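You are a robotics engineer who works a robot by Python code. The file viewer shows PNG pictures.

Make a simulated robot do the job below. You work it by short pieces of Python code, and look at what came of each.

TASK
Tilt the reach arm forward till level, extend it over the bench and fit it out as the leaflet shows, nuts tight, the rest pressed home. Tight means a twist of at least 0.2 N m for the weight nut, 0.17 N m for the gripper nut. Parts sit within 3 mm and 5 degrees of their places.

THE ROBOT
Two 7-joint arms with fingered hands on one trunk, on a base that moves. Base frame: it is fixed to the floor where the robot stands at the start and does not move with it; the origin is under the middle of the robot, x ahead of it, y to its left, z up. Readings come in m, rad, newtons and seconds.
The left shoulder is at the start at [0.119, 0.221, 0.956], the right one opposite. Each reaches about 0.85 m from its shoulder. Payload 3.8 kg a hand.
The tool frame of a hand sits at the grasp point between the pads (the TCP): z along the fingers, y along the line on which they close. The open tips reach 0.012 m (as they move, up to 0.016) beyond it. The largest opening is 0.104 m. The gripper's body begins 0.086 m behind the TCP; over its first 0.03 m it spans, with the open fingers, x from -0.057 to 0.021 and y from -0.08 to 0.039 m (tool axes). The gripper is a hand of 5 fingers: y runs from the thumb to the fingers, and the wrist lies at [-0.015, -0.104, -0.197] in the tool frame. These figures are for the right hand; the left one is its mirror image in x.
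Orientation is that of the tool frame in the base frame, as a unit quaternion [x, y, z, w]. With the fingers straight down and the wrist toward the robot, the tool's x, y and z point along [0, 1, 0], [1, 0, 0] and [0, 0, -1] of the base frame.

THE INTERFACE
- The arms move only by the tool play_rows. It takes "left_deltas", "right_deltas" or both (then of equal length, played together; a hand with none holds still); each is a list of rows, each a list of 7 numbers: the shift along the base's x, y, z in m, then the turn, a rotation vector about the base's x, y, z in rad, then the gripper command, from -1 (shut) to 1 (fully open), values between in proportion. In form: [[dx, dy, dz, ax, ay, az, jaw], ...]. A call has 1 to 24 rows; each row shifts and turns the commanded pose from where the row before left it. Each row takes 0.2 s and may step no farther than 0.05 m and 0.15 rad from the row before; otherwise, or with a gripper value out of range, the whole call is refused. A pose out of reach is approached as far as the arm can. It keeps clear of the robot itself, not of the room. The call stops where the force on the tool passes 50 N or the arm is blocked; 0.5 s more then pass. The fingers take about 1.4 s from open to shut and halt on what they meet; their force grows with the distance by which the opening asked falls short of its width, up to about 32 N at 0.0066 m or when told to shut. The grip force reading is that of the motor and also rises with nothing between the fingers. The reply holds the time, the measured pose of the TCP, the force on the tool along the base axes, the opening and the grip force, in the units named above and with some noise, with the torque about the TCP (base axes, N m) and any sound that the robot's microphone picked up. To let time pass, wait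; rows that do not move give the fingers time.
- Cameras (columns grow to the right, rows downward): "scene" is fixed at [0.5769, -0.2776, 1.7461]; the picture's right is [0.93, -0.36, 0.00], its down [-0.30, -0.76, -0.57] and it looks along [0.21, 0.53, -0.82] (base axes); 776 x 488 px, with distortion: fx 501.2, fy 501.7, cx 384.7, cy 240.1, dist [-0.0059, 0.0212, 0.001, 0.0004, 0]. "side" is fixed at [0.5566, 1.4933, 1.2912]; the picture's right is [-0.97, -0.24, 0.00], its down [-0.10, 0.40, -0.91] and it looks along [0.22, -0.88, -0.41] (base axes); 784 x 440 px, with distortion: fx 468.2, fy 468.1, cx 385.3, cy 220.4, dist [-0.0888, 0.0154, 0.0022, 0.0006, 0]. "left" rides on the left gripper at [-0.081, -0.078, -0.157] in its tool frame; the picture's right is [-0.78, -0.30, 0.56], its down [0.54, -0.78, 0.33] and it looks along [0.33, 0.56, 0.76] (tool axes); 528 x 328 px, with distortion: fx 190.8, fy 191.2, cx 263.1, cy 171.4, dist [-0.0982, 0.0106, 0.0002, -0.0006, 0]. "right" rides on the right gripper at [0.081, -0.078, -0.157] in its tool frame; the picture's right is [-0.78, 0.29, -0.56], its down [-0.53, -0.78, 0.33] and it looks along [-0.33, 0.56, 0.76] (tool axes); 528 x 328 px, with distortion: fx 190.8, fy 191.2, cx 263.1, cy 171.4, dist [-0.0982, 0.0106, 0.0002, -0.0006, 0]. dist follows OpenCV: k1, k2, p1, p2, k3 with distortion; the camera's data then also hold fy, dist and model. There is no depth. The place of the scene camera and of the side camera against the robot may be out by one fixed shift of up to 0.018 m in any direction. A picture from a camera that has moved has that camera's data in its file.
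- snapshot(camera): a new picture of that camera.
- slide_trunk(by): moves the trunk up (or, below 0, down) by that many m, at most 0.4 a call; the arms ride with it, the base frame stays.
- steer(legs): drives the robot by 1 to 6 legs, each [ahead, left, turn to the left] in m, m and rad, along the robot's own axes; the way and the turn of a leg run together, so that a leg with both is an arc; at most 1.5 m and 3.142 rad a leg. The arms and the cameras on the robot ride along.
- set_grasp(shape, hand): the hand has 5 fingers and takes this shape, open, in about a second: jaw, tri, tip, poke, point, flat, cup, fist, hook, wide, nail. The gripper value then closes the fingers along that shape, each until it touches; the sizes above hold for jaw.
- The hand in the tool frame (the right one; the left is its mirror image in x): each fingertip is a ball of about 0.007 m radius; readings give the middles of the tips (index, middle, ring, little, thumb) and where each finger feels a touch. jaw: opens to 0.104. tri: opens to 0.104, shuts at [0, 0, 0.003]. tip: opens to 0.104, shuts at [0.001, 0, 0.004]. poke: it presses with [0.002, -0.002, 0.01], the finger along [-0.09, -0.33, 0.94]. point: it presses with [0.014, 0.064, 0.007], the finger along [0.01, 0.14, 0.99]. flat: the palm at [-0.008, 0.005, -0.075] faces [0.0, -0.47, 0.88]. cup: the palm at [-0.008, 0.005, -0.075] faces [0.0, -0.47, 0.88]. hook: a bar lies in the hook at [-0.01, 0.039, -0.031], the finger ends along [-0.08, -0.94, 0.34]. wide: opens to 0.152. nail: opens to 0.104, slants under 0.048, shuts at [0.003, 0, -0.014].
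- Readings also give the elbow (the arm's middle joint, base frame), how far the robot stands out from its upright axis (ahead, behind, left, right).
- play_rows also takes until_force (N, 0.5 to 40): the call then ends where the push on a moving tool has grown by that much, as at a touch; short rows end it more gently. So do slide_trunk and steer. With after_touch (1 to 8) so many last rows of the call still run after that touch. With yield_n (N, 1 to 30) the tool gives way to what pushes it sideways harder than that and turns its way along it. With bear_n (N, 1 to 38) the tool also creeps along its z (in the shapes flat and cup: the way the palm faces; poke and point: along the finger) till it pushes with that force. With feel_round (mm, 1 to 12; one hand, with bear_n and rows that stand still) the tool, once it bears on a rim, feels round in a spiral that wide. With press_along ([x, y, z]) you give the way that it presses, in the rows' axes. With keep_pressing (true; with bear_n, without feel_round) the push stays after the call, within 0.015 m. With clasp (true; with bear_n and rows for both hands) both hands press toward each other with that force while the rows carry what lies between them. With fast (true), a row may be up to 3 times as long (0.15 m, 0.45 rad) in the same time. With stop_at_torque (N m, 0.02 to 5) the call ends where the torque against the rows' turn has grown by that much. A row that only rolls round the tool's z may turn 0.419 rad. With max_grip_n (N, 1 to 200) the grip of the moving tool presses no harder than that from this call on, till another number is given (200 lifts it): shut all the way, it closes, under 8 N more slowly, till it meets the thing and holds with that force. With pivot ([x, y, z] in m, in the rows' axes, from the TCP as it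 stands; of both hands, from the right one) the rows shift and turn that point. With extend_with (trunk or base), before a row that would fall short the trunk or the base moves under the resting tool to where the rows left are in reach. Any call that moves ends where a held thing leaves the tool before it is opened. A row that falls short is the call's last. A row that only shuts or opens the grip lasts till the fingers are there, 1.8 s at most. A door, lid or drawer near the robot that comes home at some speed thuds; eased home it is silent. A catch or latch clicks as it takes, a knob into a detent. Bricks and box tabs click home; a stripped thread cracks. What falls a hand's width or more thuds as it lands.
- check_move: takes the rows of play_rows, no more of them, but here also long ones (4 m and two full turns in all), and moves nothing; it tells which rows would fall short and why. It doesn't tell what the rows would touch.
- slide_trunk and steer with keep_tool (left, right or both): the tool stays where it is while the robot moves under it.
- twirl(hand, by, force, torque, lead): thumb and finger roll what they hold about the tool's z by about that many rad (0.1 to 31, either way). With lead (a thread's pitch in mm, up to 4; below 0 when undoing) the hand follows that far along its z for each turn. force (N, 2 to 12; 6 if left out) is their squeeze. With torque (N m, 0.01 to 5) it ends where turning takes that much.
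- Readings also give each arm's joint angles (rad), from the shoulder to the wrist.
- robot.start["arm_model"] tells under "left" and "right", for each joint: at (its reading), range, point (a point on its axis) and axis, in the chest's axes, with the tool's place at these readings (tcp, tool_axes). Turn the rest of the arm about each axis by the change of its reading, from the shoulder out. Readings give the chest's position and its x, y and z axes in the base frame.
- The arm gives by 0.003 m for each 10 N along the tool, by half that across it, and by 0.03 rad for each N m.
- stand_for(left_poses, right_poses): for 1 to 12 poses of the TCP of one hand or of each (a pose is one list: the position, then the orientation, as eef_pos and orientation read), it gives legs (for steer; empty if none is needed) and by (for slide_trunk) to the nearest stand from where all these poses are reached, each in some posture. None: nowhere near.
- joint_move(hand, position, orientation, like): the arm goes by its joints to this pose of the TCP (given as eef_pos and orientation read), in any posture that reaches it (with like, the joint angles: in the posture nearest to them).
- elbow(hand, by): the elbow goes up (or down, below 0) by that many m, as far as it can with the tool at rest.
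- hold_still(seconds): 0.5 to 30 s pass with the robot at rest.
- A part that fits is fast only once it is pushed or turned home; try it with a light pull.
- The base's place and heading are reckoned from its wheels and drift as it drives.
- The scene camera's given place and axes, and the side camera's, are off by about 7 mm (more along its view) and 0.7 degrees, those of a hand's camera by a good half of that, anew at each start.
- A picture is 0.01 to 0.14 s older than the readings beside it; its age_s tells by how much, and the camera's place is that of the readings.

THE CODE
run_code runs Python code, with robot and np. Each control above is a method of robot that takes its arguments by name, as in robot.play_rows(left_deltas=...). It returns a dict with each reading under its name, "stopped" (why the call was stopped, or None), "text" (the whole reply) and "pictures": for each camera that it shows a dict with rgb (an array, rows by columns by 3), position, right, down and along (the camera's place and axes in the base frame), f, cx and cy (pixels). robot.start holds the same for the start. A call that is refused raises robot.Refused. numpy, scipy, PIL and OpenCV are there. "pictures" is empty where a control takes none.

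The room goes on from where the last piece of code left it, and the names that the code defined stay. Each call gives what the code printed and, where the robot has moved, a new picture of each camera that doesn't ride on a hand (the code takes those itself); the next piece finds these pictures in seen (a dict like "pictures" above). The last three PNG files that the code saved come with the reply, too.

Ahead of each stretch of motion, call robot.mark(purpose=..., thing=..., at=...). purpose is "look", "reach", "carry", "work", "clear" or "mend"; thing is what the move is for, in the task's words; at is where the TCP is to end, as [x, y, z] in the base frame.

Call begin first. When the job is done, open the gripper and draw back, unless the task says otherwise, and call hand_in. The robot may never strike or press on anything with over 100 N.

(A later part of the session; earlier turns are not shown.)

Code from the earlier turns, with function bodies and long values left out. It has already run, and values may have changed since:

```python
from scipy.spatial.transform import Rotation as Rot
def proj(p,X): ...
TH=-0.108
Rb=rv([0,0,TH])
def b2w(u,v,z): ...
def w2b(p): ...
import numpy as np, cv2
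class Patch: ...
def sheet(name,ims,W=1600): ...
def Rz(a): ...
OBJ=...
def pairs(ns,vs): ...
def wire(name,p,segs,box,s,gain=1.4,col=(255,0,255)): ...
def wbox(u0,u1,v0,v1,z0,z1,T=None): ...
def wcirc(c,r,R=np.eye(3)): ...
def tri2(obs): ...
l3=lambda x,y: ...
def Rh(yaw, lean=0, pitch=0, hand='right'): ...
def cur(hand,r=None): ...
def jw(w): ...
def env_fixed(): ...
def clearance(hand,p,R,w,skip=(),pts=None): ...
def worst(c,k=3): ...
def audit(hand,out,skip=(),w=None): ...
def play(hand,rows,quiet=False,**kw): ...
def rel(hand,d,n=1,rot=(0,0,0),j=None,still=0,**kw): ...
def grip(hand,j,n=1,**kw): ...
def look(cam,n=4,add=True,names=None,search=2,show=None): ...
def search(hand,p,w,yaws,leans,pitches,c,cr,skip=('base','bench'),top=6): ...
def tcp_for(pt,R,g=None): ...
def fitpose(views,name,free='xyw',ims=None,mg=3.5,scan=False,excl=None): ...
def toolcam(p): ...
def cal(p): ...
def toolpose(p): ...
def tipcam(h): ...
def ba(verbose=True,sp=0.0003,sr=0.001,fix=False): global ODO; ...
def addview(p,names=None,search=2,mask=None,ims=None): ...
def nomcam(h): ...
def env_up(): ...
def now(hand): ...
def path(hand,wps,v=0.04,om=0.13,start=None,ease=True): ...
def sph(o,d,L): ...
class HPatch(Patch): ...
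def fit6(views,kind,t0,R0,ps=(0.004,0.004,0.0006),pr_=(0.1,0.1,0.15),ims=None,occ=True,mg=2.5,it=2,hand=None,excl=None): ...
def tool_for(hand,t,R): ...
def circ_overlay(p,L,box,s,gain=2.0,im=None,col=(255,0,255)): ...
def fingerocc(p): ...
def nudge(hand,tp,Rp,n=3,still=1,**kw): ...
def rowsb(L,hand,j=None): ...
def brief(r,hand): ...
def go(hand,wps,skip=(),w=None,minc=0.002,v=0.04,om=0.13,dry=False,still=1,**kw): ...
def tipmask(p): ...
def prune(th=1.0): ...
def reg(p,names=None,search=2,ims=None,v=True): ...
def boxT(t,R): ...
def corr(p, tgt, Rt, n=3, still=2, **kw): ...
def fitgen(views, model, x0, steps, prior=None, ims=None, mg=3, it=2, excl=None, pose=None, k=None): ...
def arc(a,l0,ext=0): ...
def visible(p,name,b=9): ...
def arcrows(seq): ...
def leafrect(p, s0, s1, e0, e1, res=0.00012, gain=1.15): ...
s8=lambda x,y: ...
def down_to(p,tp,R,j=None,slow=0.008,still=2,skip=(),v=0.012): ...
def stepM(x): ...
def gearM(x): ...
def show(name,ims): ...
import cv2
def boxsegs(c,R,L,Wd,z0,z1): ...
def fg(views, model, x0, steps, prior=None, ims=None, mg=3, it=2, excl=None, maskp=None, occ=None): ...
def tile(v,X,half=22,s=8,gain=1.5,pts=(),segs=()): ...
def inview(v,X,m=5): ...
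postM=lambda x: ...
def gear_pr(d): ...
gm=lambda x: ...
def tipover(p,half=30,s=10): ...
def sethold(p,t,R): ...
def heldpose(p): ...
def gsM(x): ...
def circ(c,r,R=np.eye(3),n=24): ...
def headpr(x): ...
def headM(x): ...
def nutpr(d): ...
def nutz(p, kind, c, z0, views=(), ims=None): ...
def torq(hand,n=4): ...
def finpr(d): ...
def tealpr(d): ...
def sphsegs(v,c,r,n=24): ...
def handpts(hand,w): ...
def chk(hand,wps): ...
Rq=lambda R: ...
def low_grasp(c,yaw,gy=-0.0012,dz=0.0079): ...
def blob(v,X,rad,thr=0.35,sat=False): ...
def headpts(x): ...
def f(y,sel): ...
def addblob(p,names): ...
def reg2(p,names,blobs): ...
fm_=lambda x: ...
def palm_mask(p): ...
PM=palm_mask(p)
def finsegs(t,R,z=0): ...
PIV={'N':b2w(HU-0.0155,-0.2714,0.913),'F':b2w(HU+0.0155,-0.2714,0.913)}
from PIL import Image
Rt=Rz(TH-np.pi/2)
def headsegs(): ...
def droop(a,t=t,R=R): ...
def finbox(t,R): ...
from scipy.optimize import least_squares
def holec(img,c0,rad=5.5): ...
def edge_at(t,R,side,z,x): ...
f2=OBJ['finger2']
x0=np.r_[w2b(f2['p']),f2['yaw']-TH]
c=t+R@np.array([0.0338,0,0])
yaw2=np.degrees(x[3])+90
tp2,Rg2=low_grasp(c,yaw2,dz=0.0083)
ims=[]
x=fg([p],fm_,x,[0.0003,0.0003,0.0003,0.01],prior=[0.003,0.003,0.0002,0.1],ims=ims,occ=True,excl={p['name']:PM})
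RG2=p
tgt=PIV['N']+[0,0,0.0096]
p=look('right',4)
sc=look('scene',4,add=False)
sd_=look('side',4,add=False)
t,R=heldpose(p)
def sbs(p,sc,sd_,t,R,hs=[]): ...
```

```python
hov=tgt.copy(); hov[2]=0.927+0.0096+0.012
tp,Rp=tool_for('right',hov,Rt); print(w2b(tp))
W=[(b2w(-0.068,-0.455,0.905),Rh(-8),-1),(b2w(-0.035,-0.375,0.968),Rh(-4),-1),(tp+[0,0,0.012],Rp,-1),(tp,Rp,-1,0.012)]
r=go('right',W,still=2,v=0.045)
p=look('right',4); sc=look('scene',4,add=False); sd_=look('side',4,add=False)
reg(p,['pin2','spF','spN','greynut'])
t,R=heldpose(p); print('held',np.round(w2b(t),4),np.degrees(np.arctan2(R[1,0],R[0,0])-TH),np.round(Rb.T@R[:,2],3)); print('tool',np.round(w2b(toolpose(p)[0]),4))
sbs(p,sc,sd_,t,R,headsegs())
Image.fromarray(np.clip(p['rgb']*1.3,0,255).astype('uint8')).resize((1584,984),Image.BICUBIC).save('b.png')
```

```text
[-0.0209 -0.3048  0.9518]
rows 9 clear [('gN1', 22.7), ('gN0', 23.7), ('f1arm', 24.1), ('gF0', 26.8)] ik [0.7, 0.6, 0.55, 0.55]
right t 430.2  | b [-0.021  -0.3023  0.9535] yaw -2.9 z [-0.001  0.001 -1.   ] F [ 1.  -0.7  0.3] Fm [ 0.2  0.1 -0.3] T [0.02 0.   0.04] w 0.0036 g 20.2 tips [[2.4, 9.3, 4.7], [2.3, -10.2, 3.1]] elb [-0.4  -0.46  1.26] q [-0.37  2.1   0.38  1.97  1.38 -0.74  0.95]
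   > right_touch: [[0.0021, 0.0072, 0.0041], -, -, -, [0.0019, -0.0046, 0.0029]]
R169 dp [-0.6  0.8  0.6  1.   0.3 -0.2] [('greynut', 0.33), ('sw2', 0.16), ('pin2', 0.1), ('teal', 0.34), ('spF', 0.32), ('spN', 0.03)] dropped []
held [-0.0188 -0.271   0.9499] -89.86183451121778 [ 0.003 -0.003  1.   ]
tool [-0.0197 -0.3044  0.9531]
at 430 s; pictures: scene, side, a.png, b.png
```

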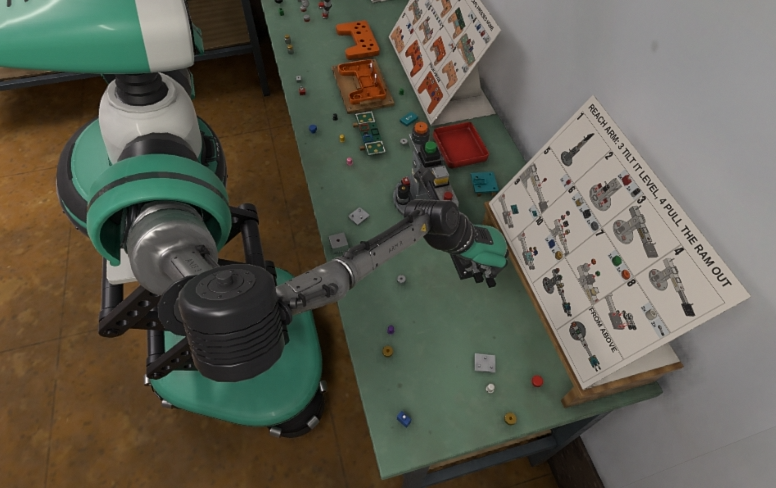

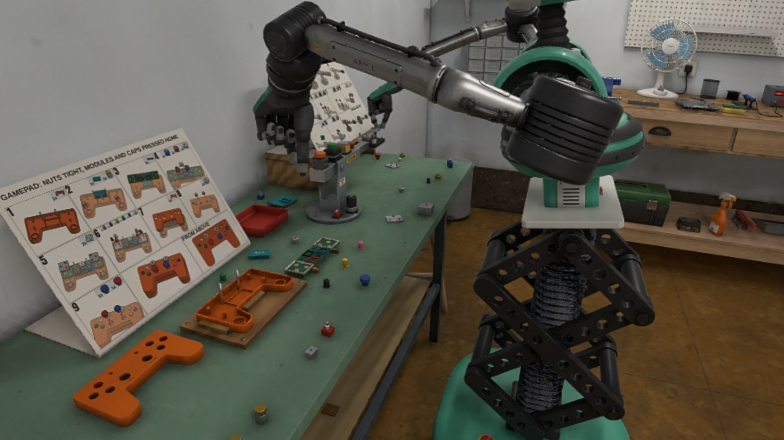

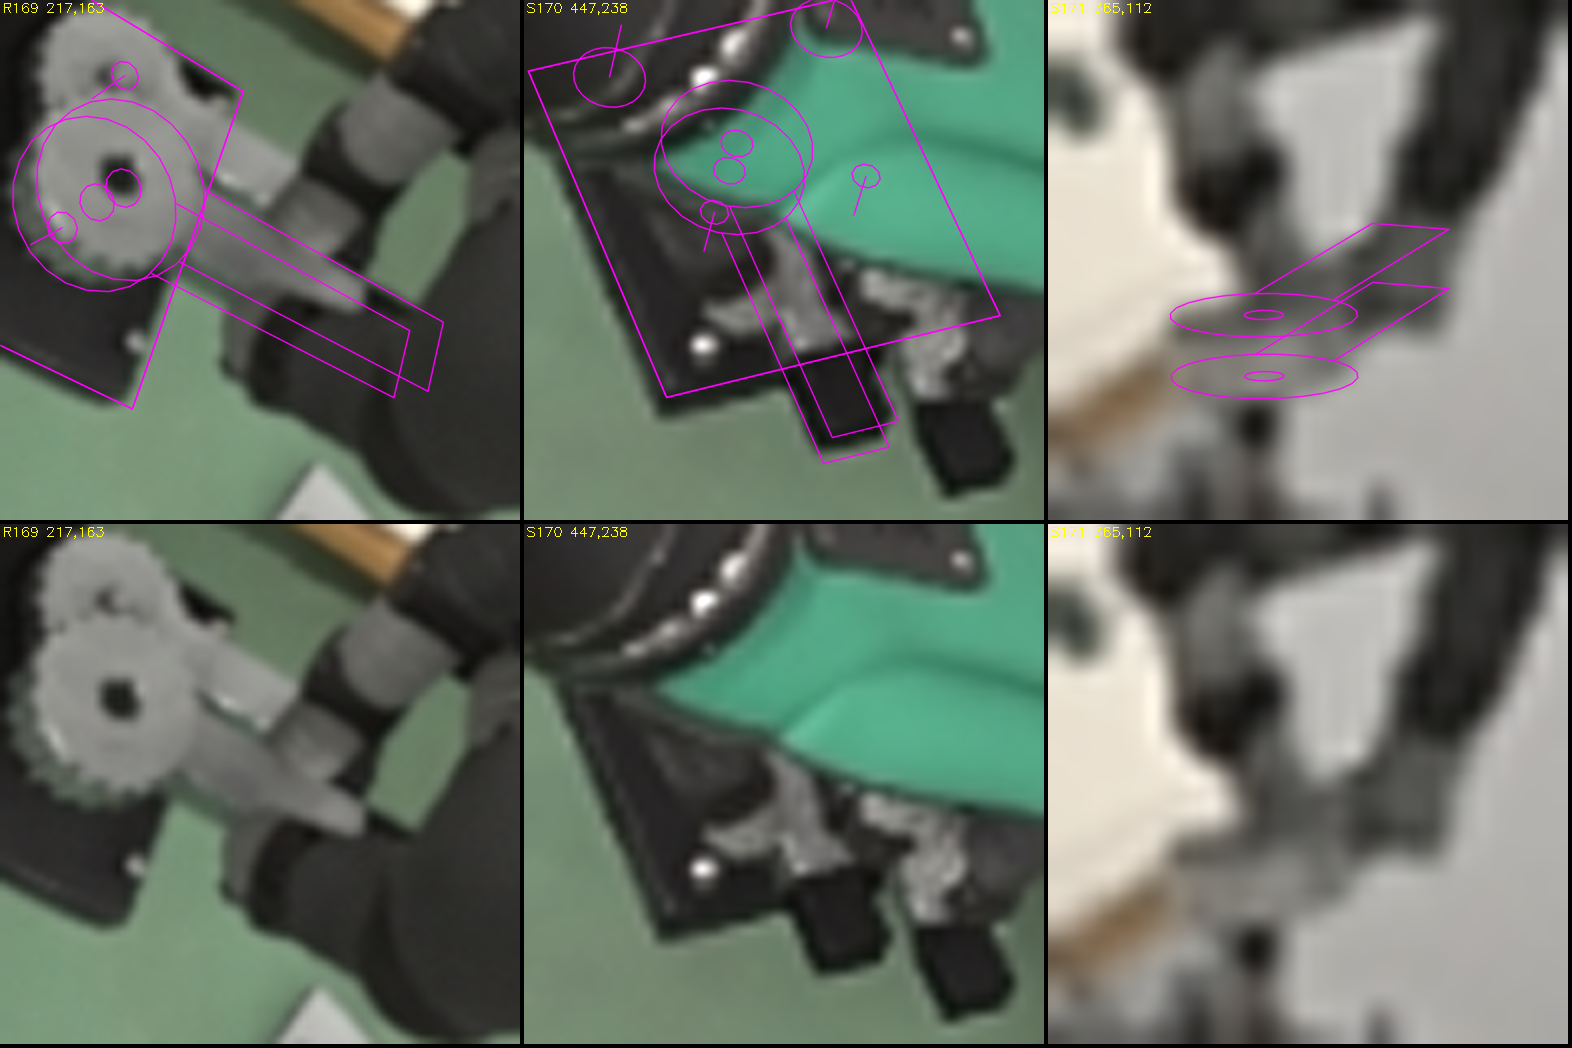

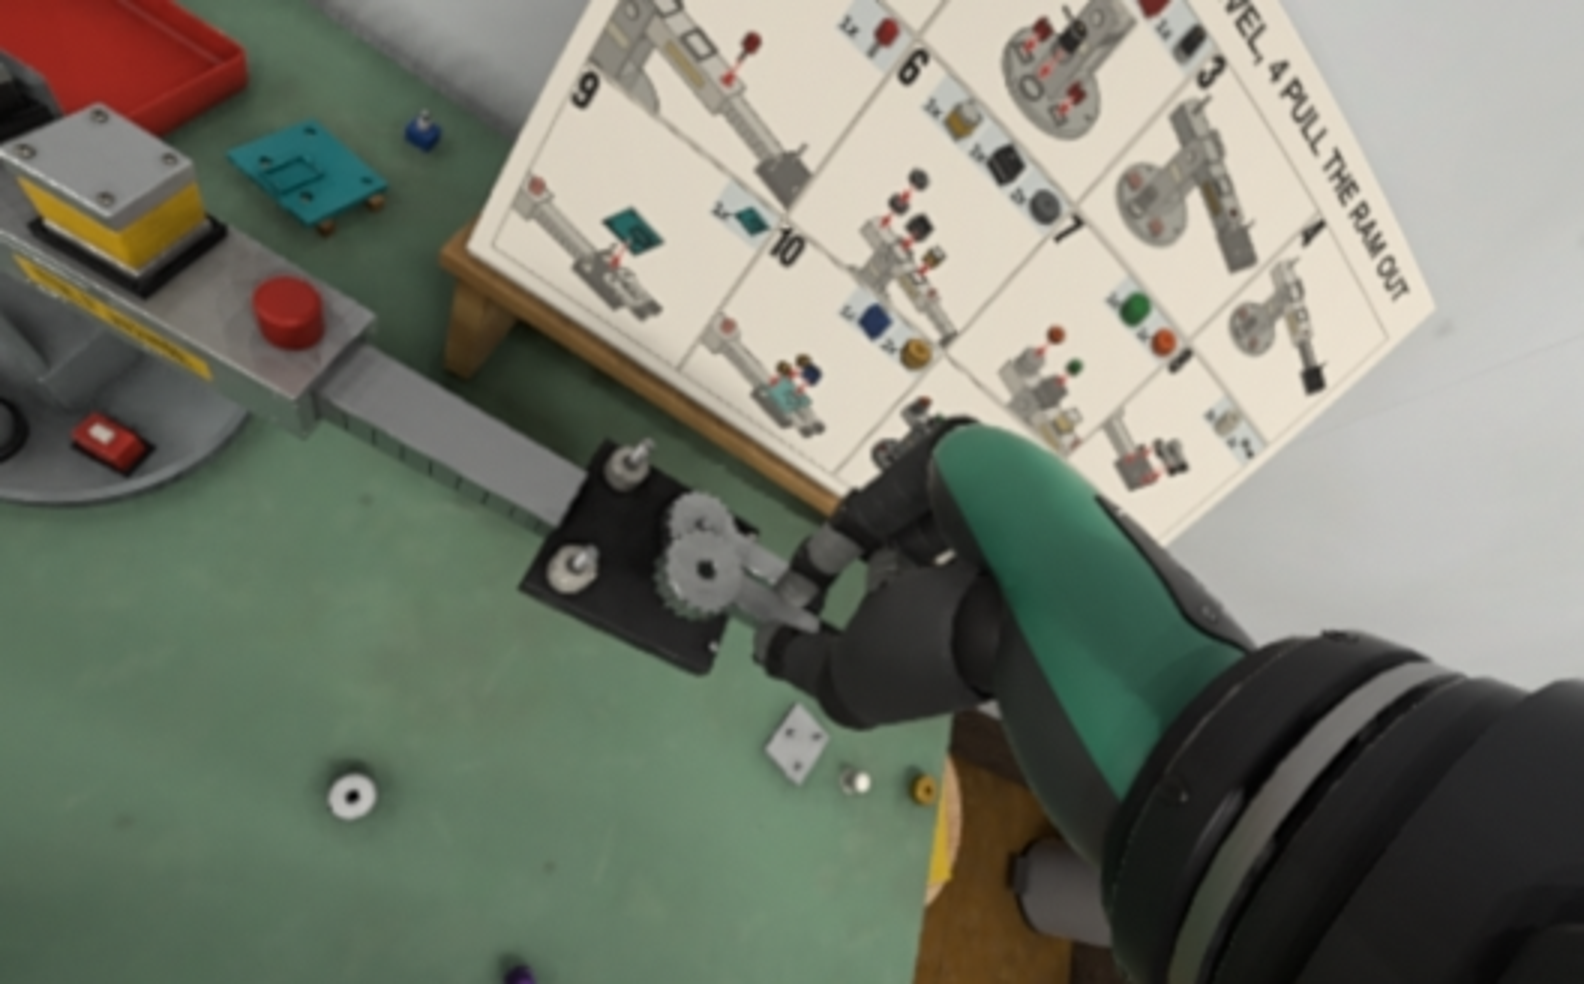

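```python
q=cal(p); img=np.asarray(p['rgb'],float)
hc=holec(img,np.array([235,190.]),6); hc=holec(img,hc,6); print('hole',hc,proj(q,t))
hg=holec(np.asarray(RG2['rgb'],float),np.array([235.5,191.5]),6); print('at grasp',hg)
def grid(v,x0,y0,w,h,s,gain=1.6,segs=()):
    im=np.asarray(v['rgb'],np.float32)[y0:y0+h,x0:x0+w]
    a=cv2.resize(np.clip(im*gain,0,255).astype(np.uint8),None,fx=s,fy=s,interpolation=cv2.INTER_CUBIC)
    for x in range((x0//5+1)*5,x0+w,5):
        X=int((x-x0+.5)*s); cv2.line(a,(X,0),(X,8),(255,255,0),1); cv2.putText(a,str(x),(X-12,20),0,0.38,(255,255,0),1)
    for y in range((y0//5+1)*5,y0+h,5):
        Y=int((y-y0+.5)*s); cv2.line(a,(0,Y),(8,Y),(255,255,0),1); cv2.putText(a,str(y),(10,Y+4),0,0.38,(255,255,0),1)
    qq=cal(v); f=lambda P:tuple(int(round(z*16)) for z in (proj(qq,np.array(P))-[x0,y0]+.5)*s-.5)
    for A_,B_ in segs: cv2.line(a,f(A_),f(B_),(255,0,255),1,cv2.LINE_AA,4)
    return a
sheet('a.png',[grid(p,212,168,72,52,20)])
sheet('b.png',[grid(RG2,212,168,72,52,20)])
sheet('c.png',[grid(sc,458,258,44,36,18),grid(sd_,364,116,30,26,25)])
```

```text
hole [234.8811 189.5356] [235.5232 191.4293]
at grasp [235.2454 191.2893]
at 430 s; pictures: a.png, b.png, c.png
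```

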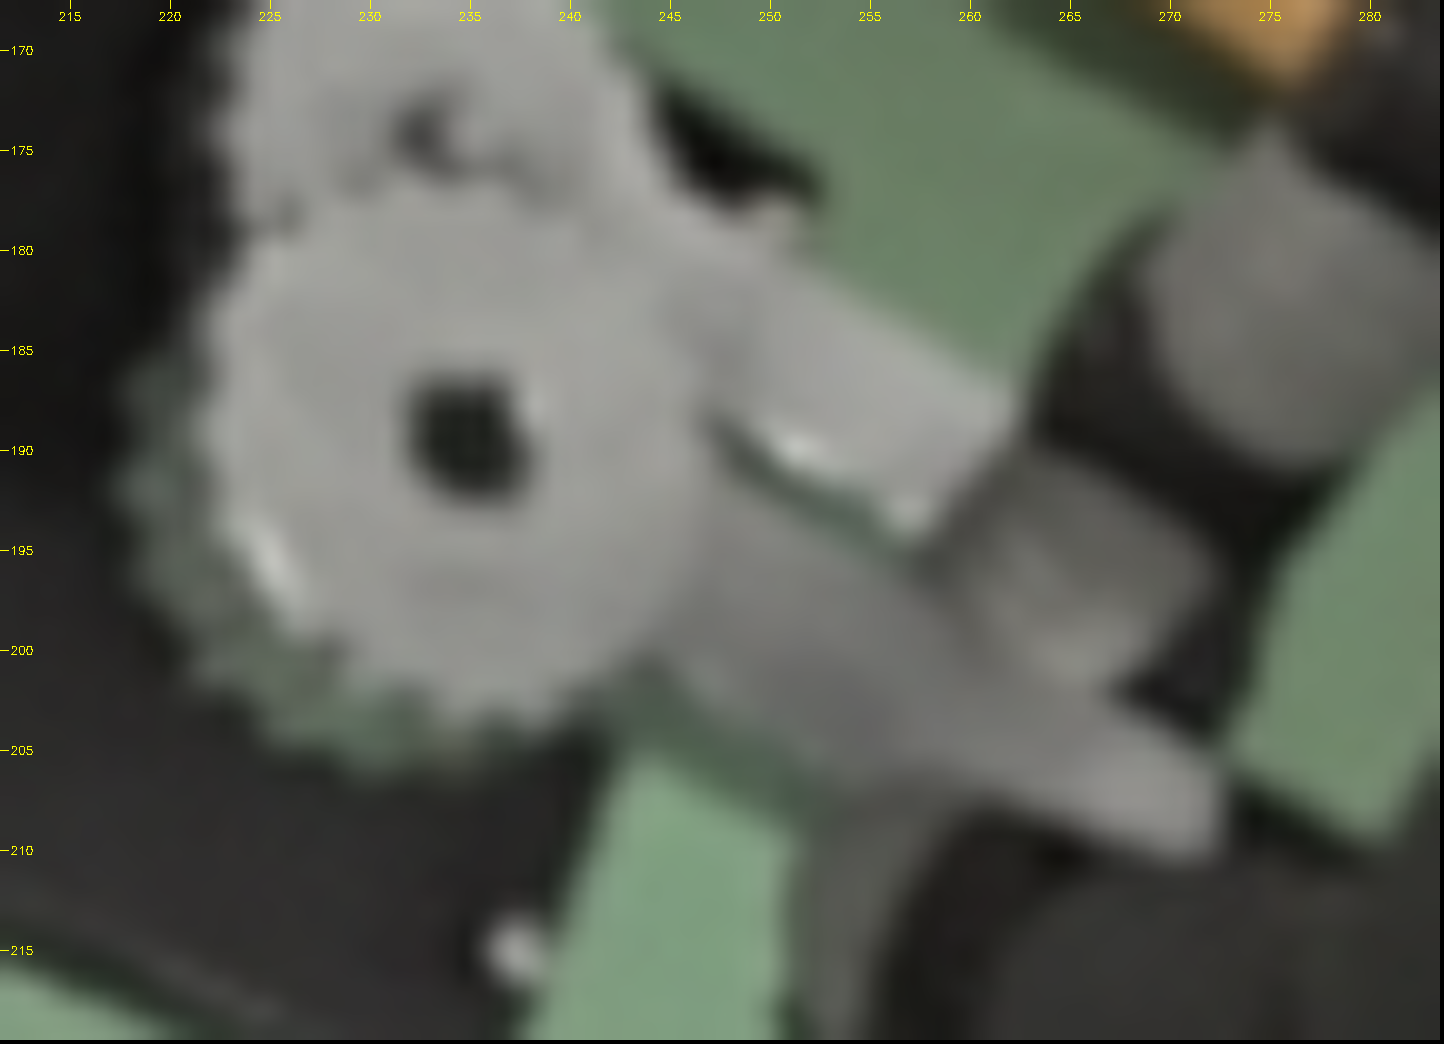

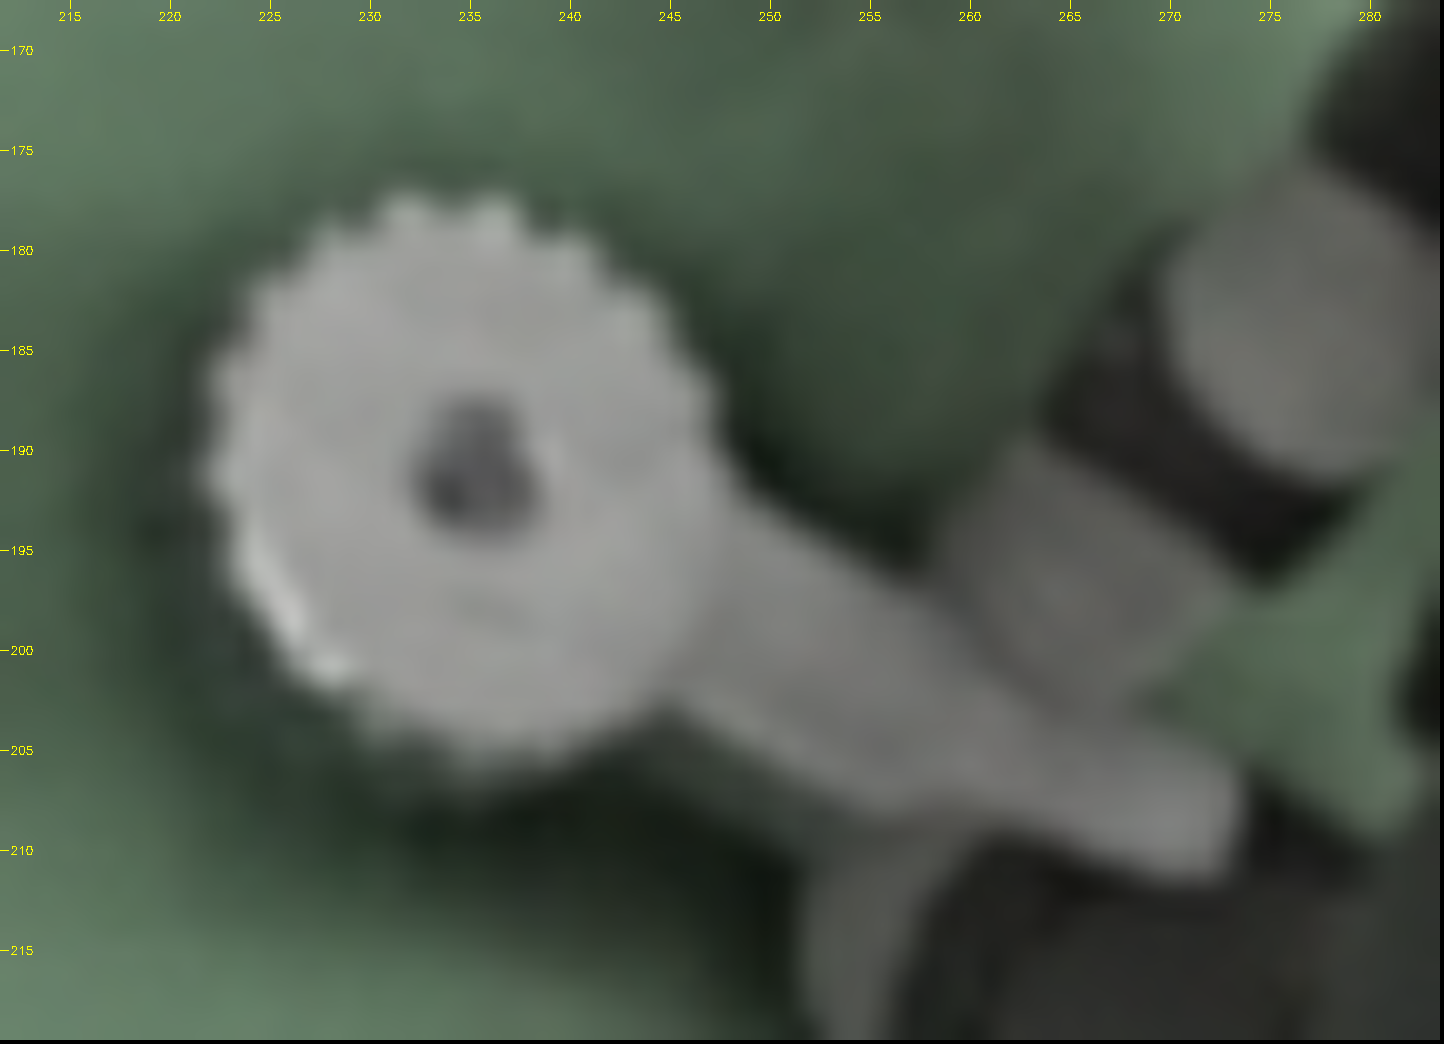

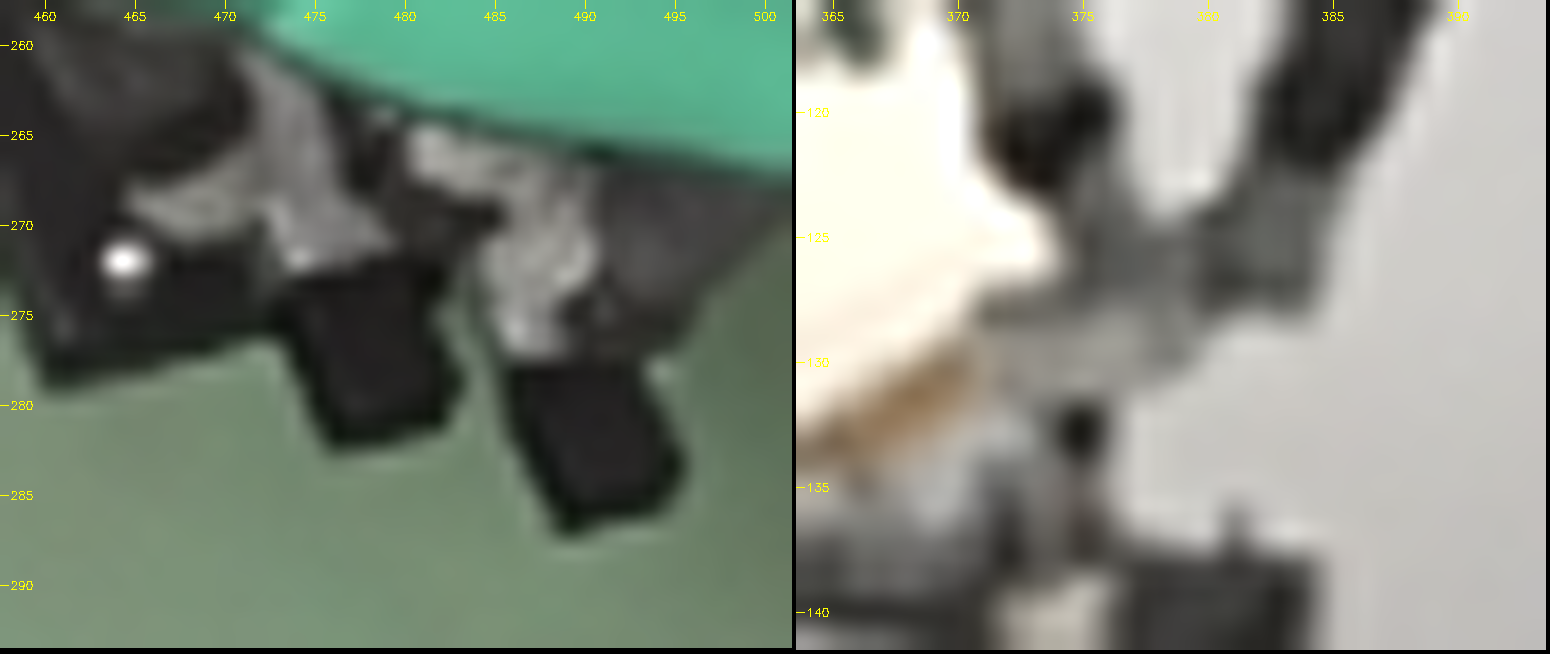

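```python
tt,RR=toolpose(p); t_,R_=heldpose(p)
def mod(y,dr):
    c=t_+R_@np.array([0.0325,0,-0.001]); Q=Rot.from_rotvec(np.array([0,0,y[2]])).as_matrix()@Rot.from_rotvec(R_[:,1]*np.radians(-dr)).as_matrix()
    return c+Q@(t_-c)+Rb@np.array([y[0],y[1],0]),Q@R_
bb=np.array([0.0474,0.0064,0])
ob1=np.array([235.16,189.68]); ob2=proj(q,t_+R_@bb)+[-0.8,-0.6]
for dr in (0,3,6):
    def f(y):
        a,B=mod(y,dr); return np.r_[proj(q,a)-ob1,0.5*(proj(q,a+B@bb)-ob2)]
    s=least_squares(f,[0,0,0],x_scale=[1e-3,1e-3,0.02]); a,B=mod(s.x,dr)
    print(dr,np.round(s.x,4),np.round(s.fun,2),np.round(w2b(a),4),np.round(np.degrees(np.arctan2(B[1,0],B[0,0])-TH),1),np.round(Rb.T@B[:,2],3))
    if dr==3: t,R=a,B
sbs(p,sc,sd_,t,R,headsegs())
sheet('b.png',[grid(p,212,168,72,52,20,segs=finbox(t,R))])
```

```text
0 [ 0.0006  0.0011 -0.0253] [-0.04 -0.01  0.11  0.02] [-0.0173 -0.27    0.9499] -91.3 [ 0.003 -0.003  1.   ]
3 [ 0.0008  0.0007 -0.0437] [-0.18 -0.05  0.47  0.08] [-0.0166 -0.2704  0.9482] -92.4 [0.006 0.049 0.999]
6 [ 0.0009  0.0003 -0.0637] [-0.31 -0.1   0.77  0.15] [-0.0158 -0.2708  0.9465] -93.5 [0.01  0.101 0.995]
at 430 s; pictures: a.png, b.png
```

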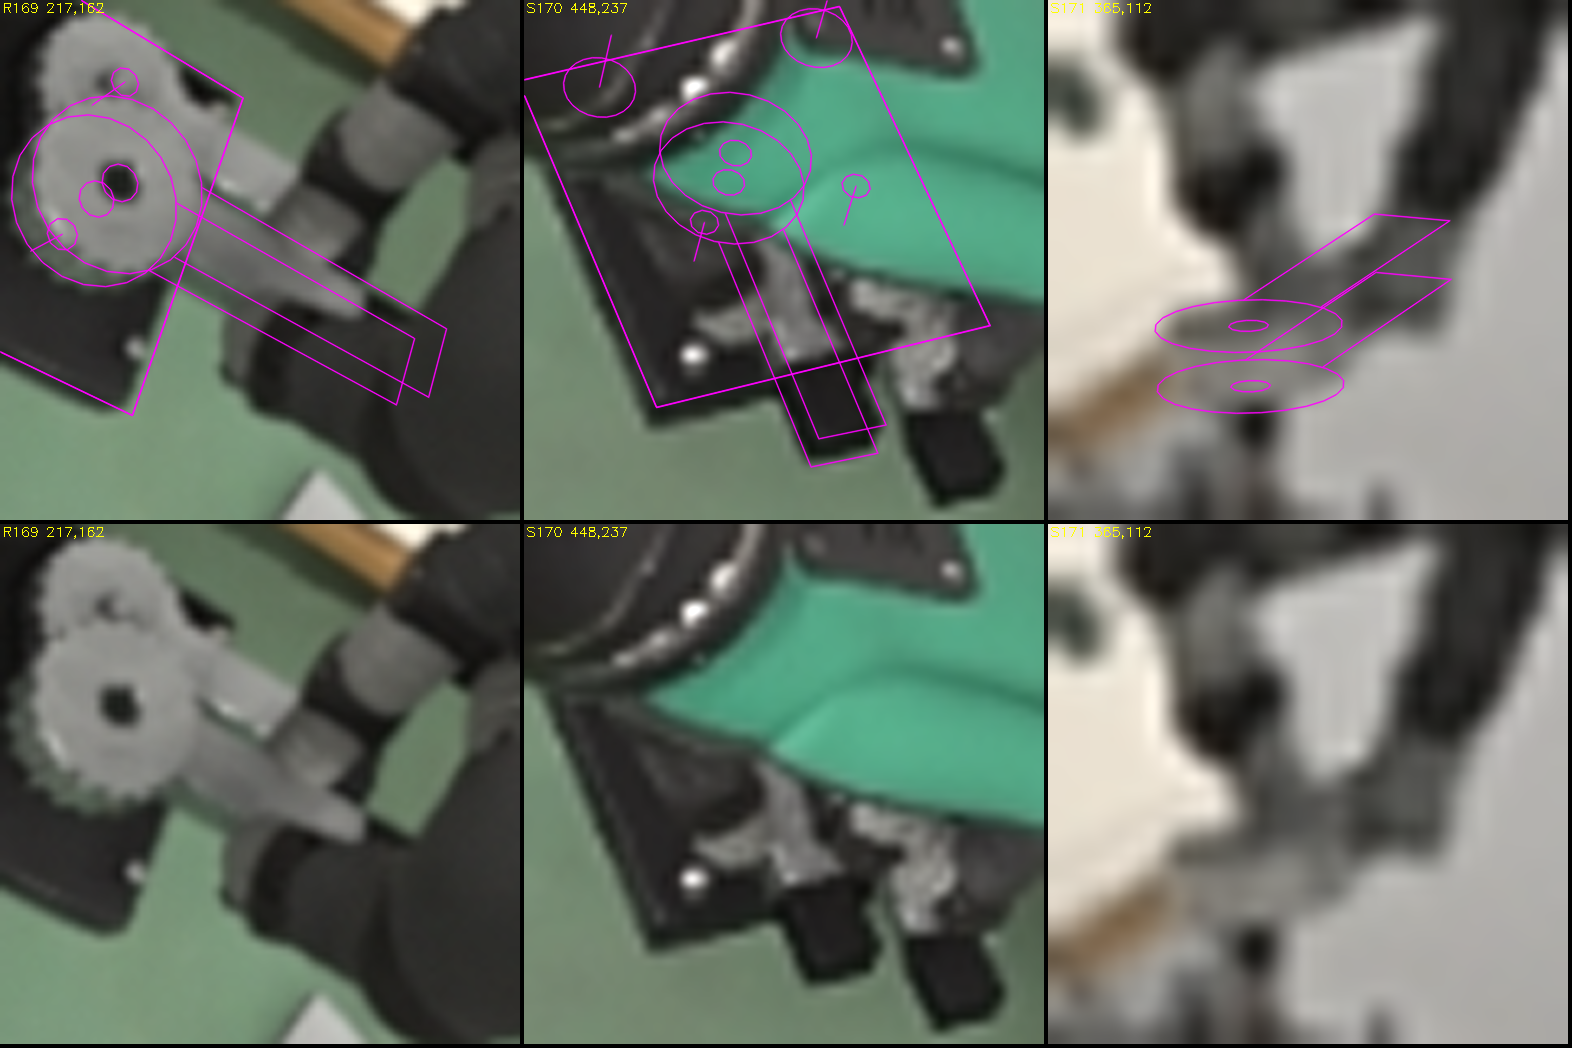

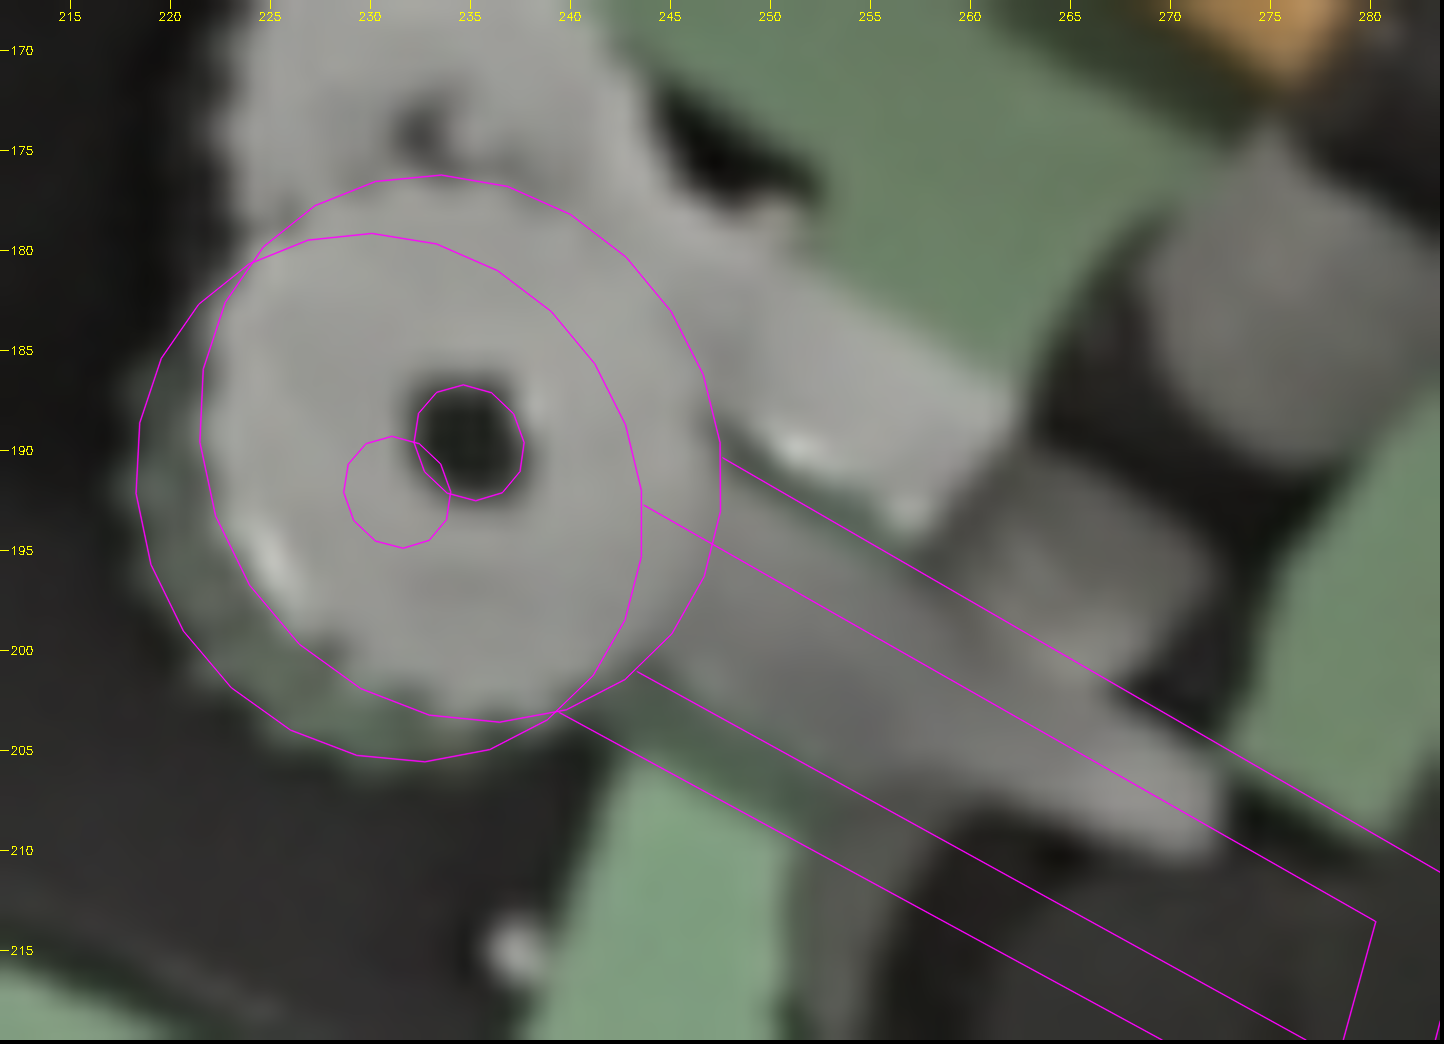

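```python
dr=1.2; s=least_squares(f,[0,0,0],x_scale=[1e-3,1e-3,0.02]); t,R=mod(s.x,dr); sethold(p,t,R); pA=p
hov=tgt.copy(); hov[2]=0.931+0.0096
r=corr(p,hov,Rt,n=3,still=2)
p=look('right',4); sc=look('scene',4,add=False); sd_=look('side',4,add=False)
reg(p,['pin2','spF','spN','greynut'])
t,R=heldpose(p); print('held',np.round(w2b(t),4),np.degrees(np.arctan2(R[1,0],R[0,0])-TH),np.round(Rb.T@R[:,2],3)); print('tool',np.round(w2b(toolpose(p)[0]),4))
sbs(p,sc,sd_,t,R,headsegs())
f1=OBJ['f1on']
sheet('b.png',[grid(p,205,155,80,66,16,segs=finbox(t,R)+headsegs()+finsegs(f1['p'],Rz(f1['yaw']))+circ(OBJ['hgN1']['p'],0.0015,np.eye(3),8))])
img=np.asarray(p['rgb'],float); hc=holec(img,np.array([235,190.]),6); hc=holec(img,hc,6); print('hole',hc+[0.28,0.14],proj(cal(p),t))
```

```text
in tool [0.0344 0.0009 0.0038]
corr [-1.9 -1.4 -9.3] [ 1.  -0.2  1.7]
right t 431.3  | b [-0.0223 -0.3059  0.9437] yaw -1.0 z [-0.001  0.014 -1.   ] F [-0.2 -0.   0.5] Fm [ 0.   0.1 -0.2] T [ 0.03  0.02 -0.03] w 0.0036 g 20.6 tips [[2.4, 9.3, 4.7], [2.3, -10.2, 3.1]] elb [-0.4  -0.46  1.25] q [-0.38  2.07  0.36  1.97  1.37 -0.71  0.91]
   > right_touch: [[0.0024, 0.0072, 0.0038], -, -, -, [0.0019, -0.0054, 0.0026]]
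R172 dp [ 0.8 -0.8  0.6 -0.  -0.6  0.1] [('greynut', 0.14), ('sw2', 0.04), ('pin2', 0.11), ('teal', 0.07), ('spF', 0.2), ('spN', 0.42)] dropped []
held [-0.0205 -0.2722  0.9395] -89.98906004894666 [0.001 0.006 1.   ]
tool [-0.0222 -0.3066  0.9428]
hole [235.0994 189.5679] [235.0757 189.6508]
at 431 s; pictures: scene, side, a.png, b.png
```

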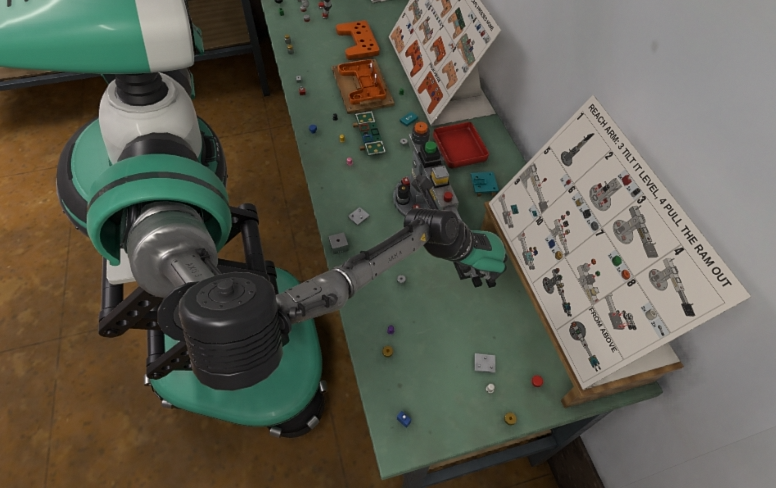

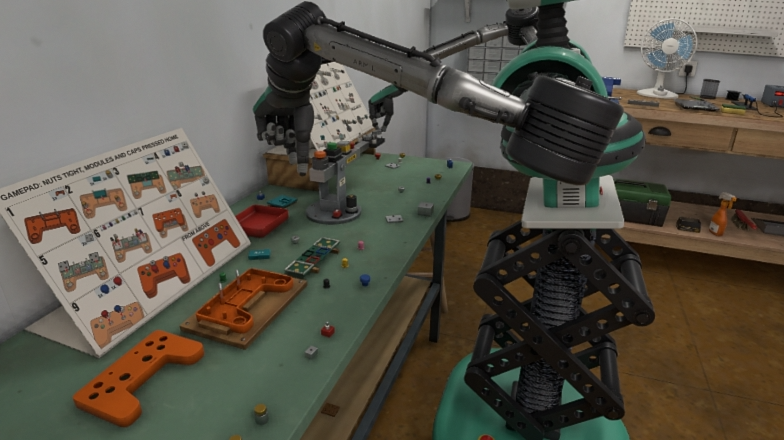

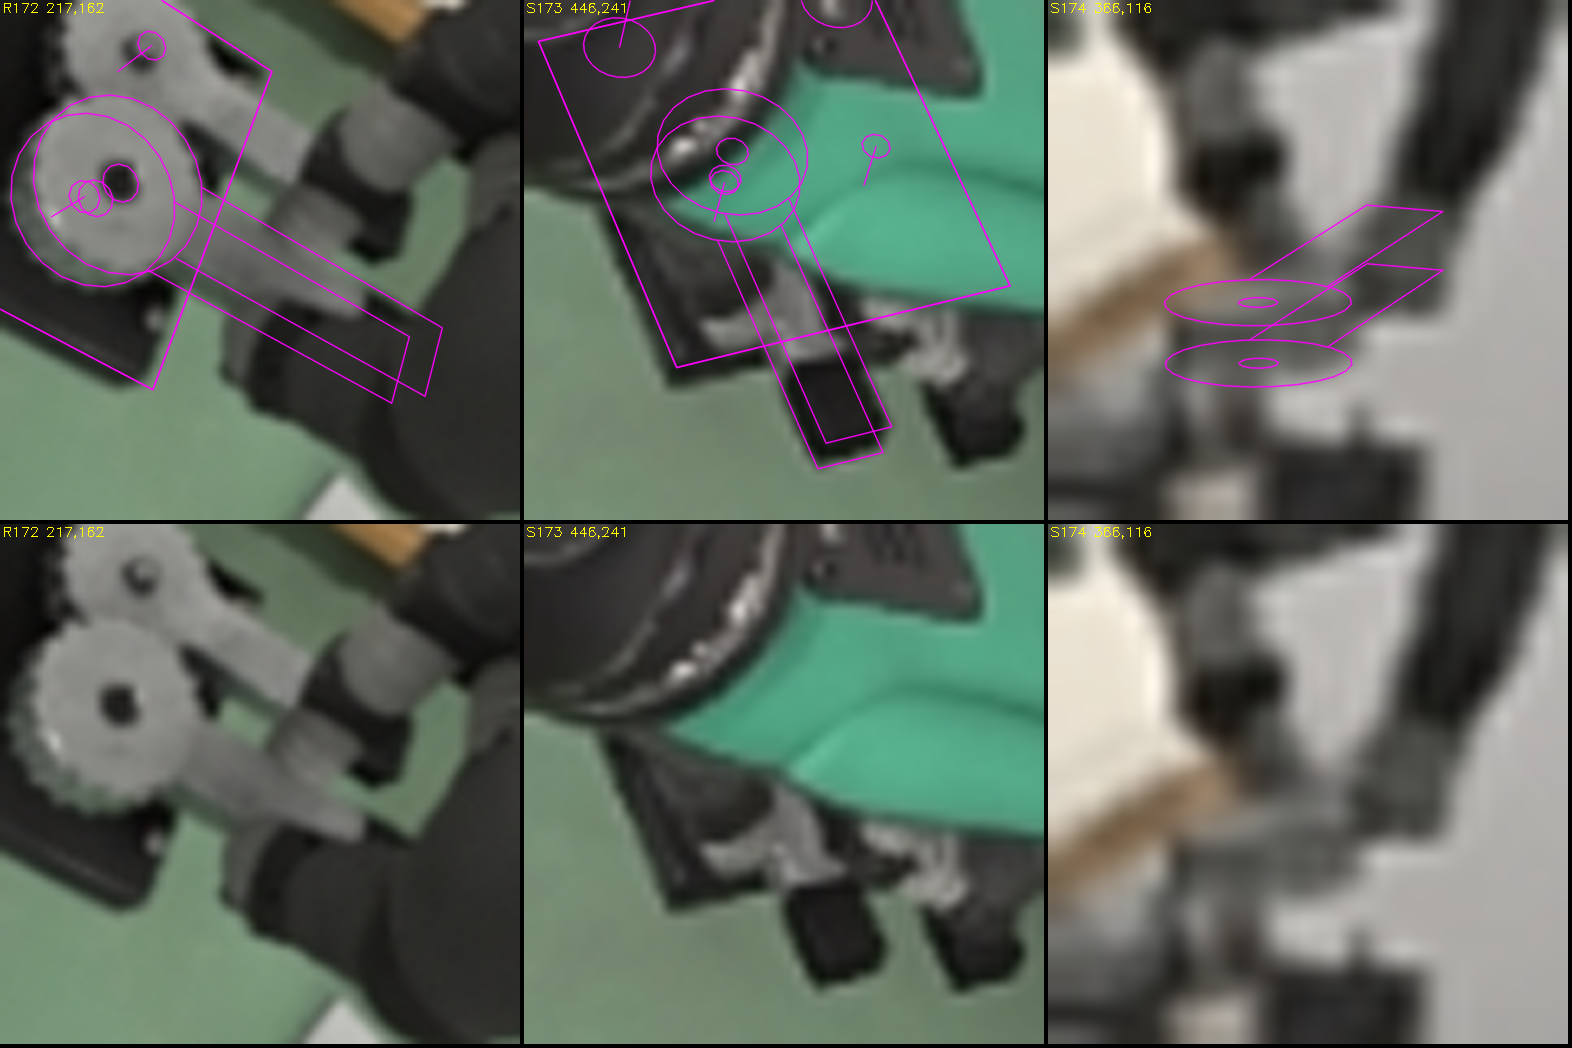

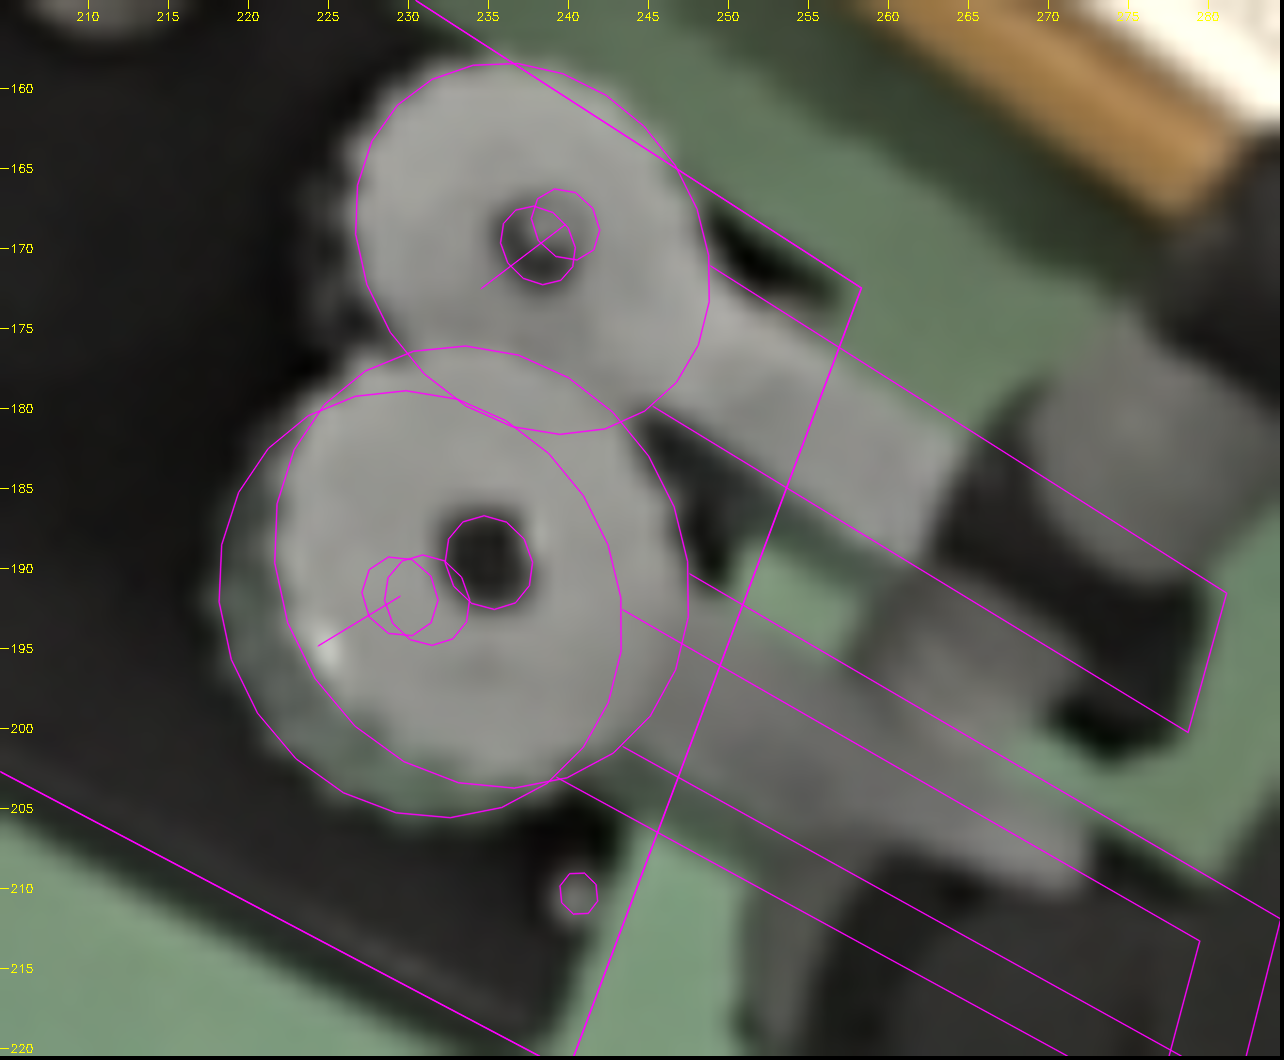

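```python
robot.mark(purpose='work',thing='second gear finger onto near pivot',at=[float(x) for x in toolpose(p)[0]-[0,0,0.017]])
d=Rb.T@(tgt-t); print(np.round(d*1e3,2)); d[:2]*=0.85
rows=rowsb([[d[0]*0.7,d[1]*0.7,-0.0005],[d[0]*0.3,d[1]*0.3,-0.001]]+[[0,0,-0.0015]]*4+[[0,0,-0.002]]*4+[[0,0,-0.001]]*4,'right')
r=play('right',rows,until_force=3.5)
p=look('right',4); sc=look('scene',4,add=False); sd_=look('side',4,add=False)
reg(p,['pin2','spF','spN','greynut'])
t,R=heldpose(p); print('held',np.round(w2b(t),4),np.degrees(np.arctan2(R[1,0],R[0,0])-TH),np.round(Rb.T@R[:,2],3)); print('tool',np.round(w2b(toolpose(p)[0]),4))
sbs(p,sc,sd_,t,R,headsegs())
sheet('b.png',[grid(p,205,150,80,70,16,segs=finsegs(tgt,Rt)+finsegs(f1['p'],Rz(f1['yaw'])))])
```

```text
[  0.64   0.85 -16.86]
right t 434.4 STOP stopped in row 13 (right hand): the force on the tool changed by as much as was asked; the | b [-0.0231 -0.3045  0.9263] yaw -1.0 z [ 0.001  0.013 -1.   ] F [ 0.  -0.1  0.5]  T [-0.02  0.03  0.03] w 0.0037 g 19.7 tips [[0.4, 10.0, 4.4], [1.4, -9.4, 3.1]] elb [-0.4  -0.46  1.25] q [-0.42  2.08  0.36  1.97  1.32 -0.68  0.95]
   > right_touch: [[0.0011, 0.0062, 0.0048], -, -, -, [0.0012, -0.0058, 0.0028]]
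R175 dp [-0.4 -0.1 -0.3 -0.2  0.2 -0.2] [('greynut', 0.08), ('sw2', 0.11), ('pin2', 0.13), ('teal', 0.06), ('spF', 0.2), ('spN', 0.09)] dropped []
held [-0.0201 -0.2715  0.9238] -89.9773802571941 [0.    0.004 1.   ]
tool [-0.0217 -0.3059  0.9271]
at 434 s; pictures: scene, side, a.png, b.png
```

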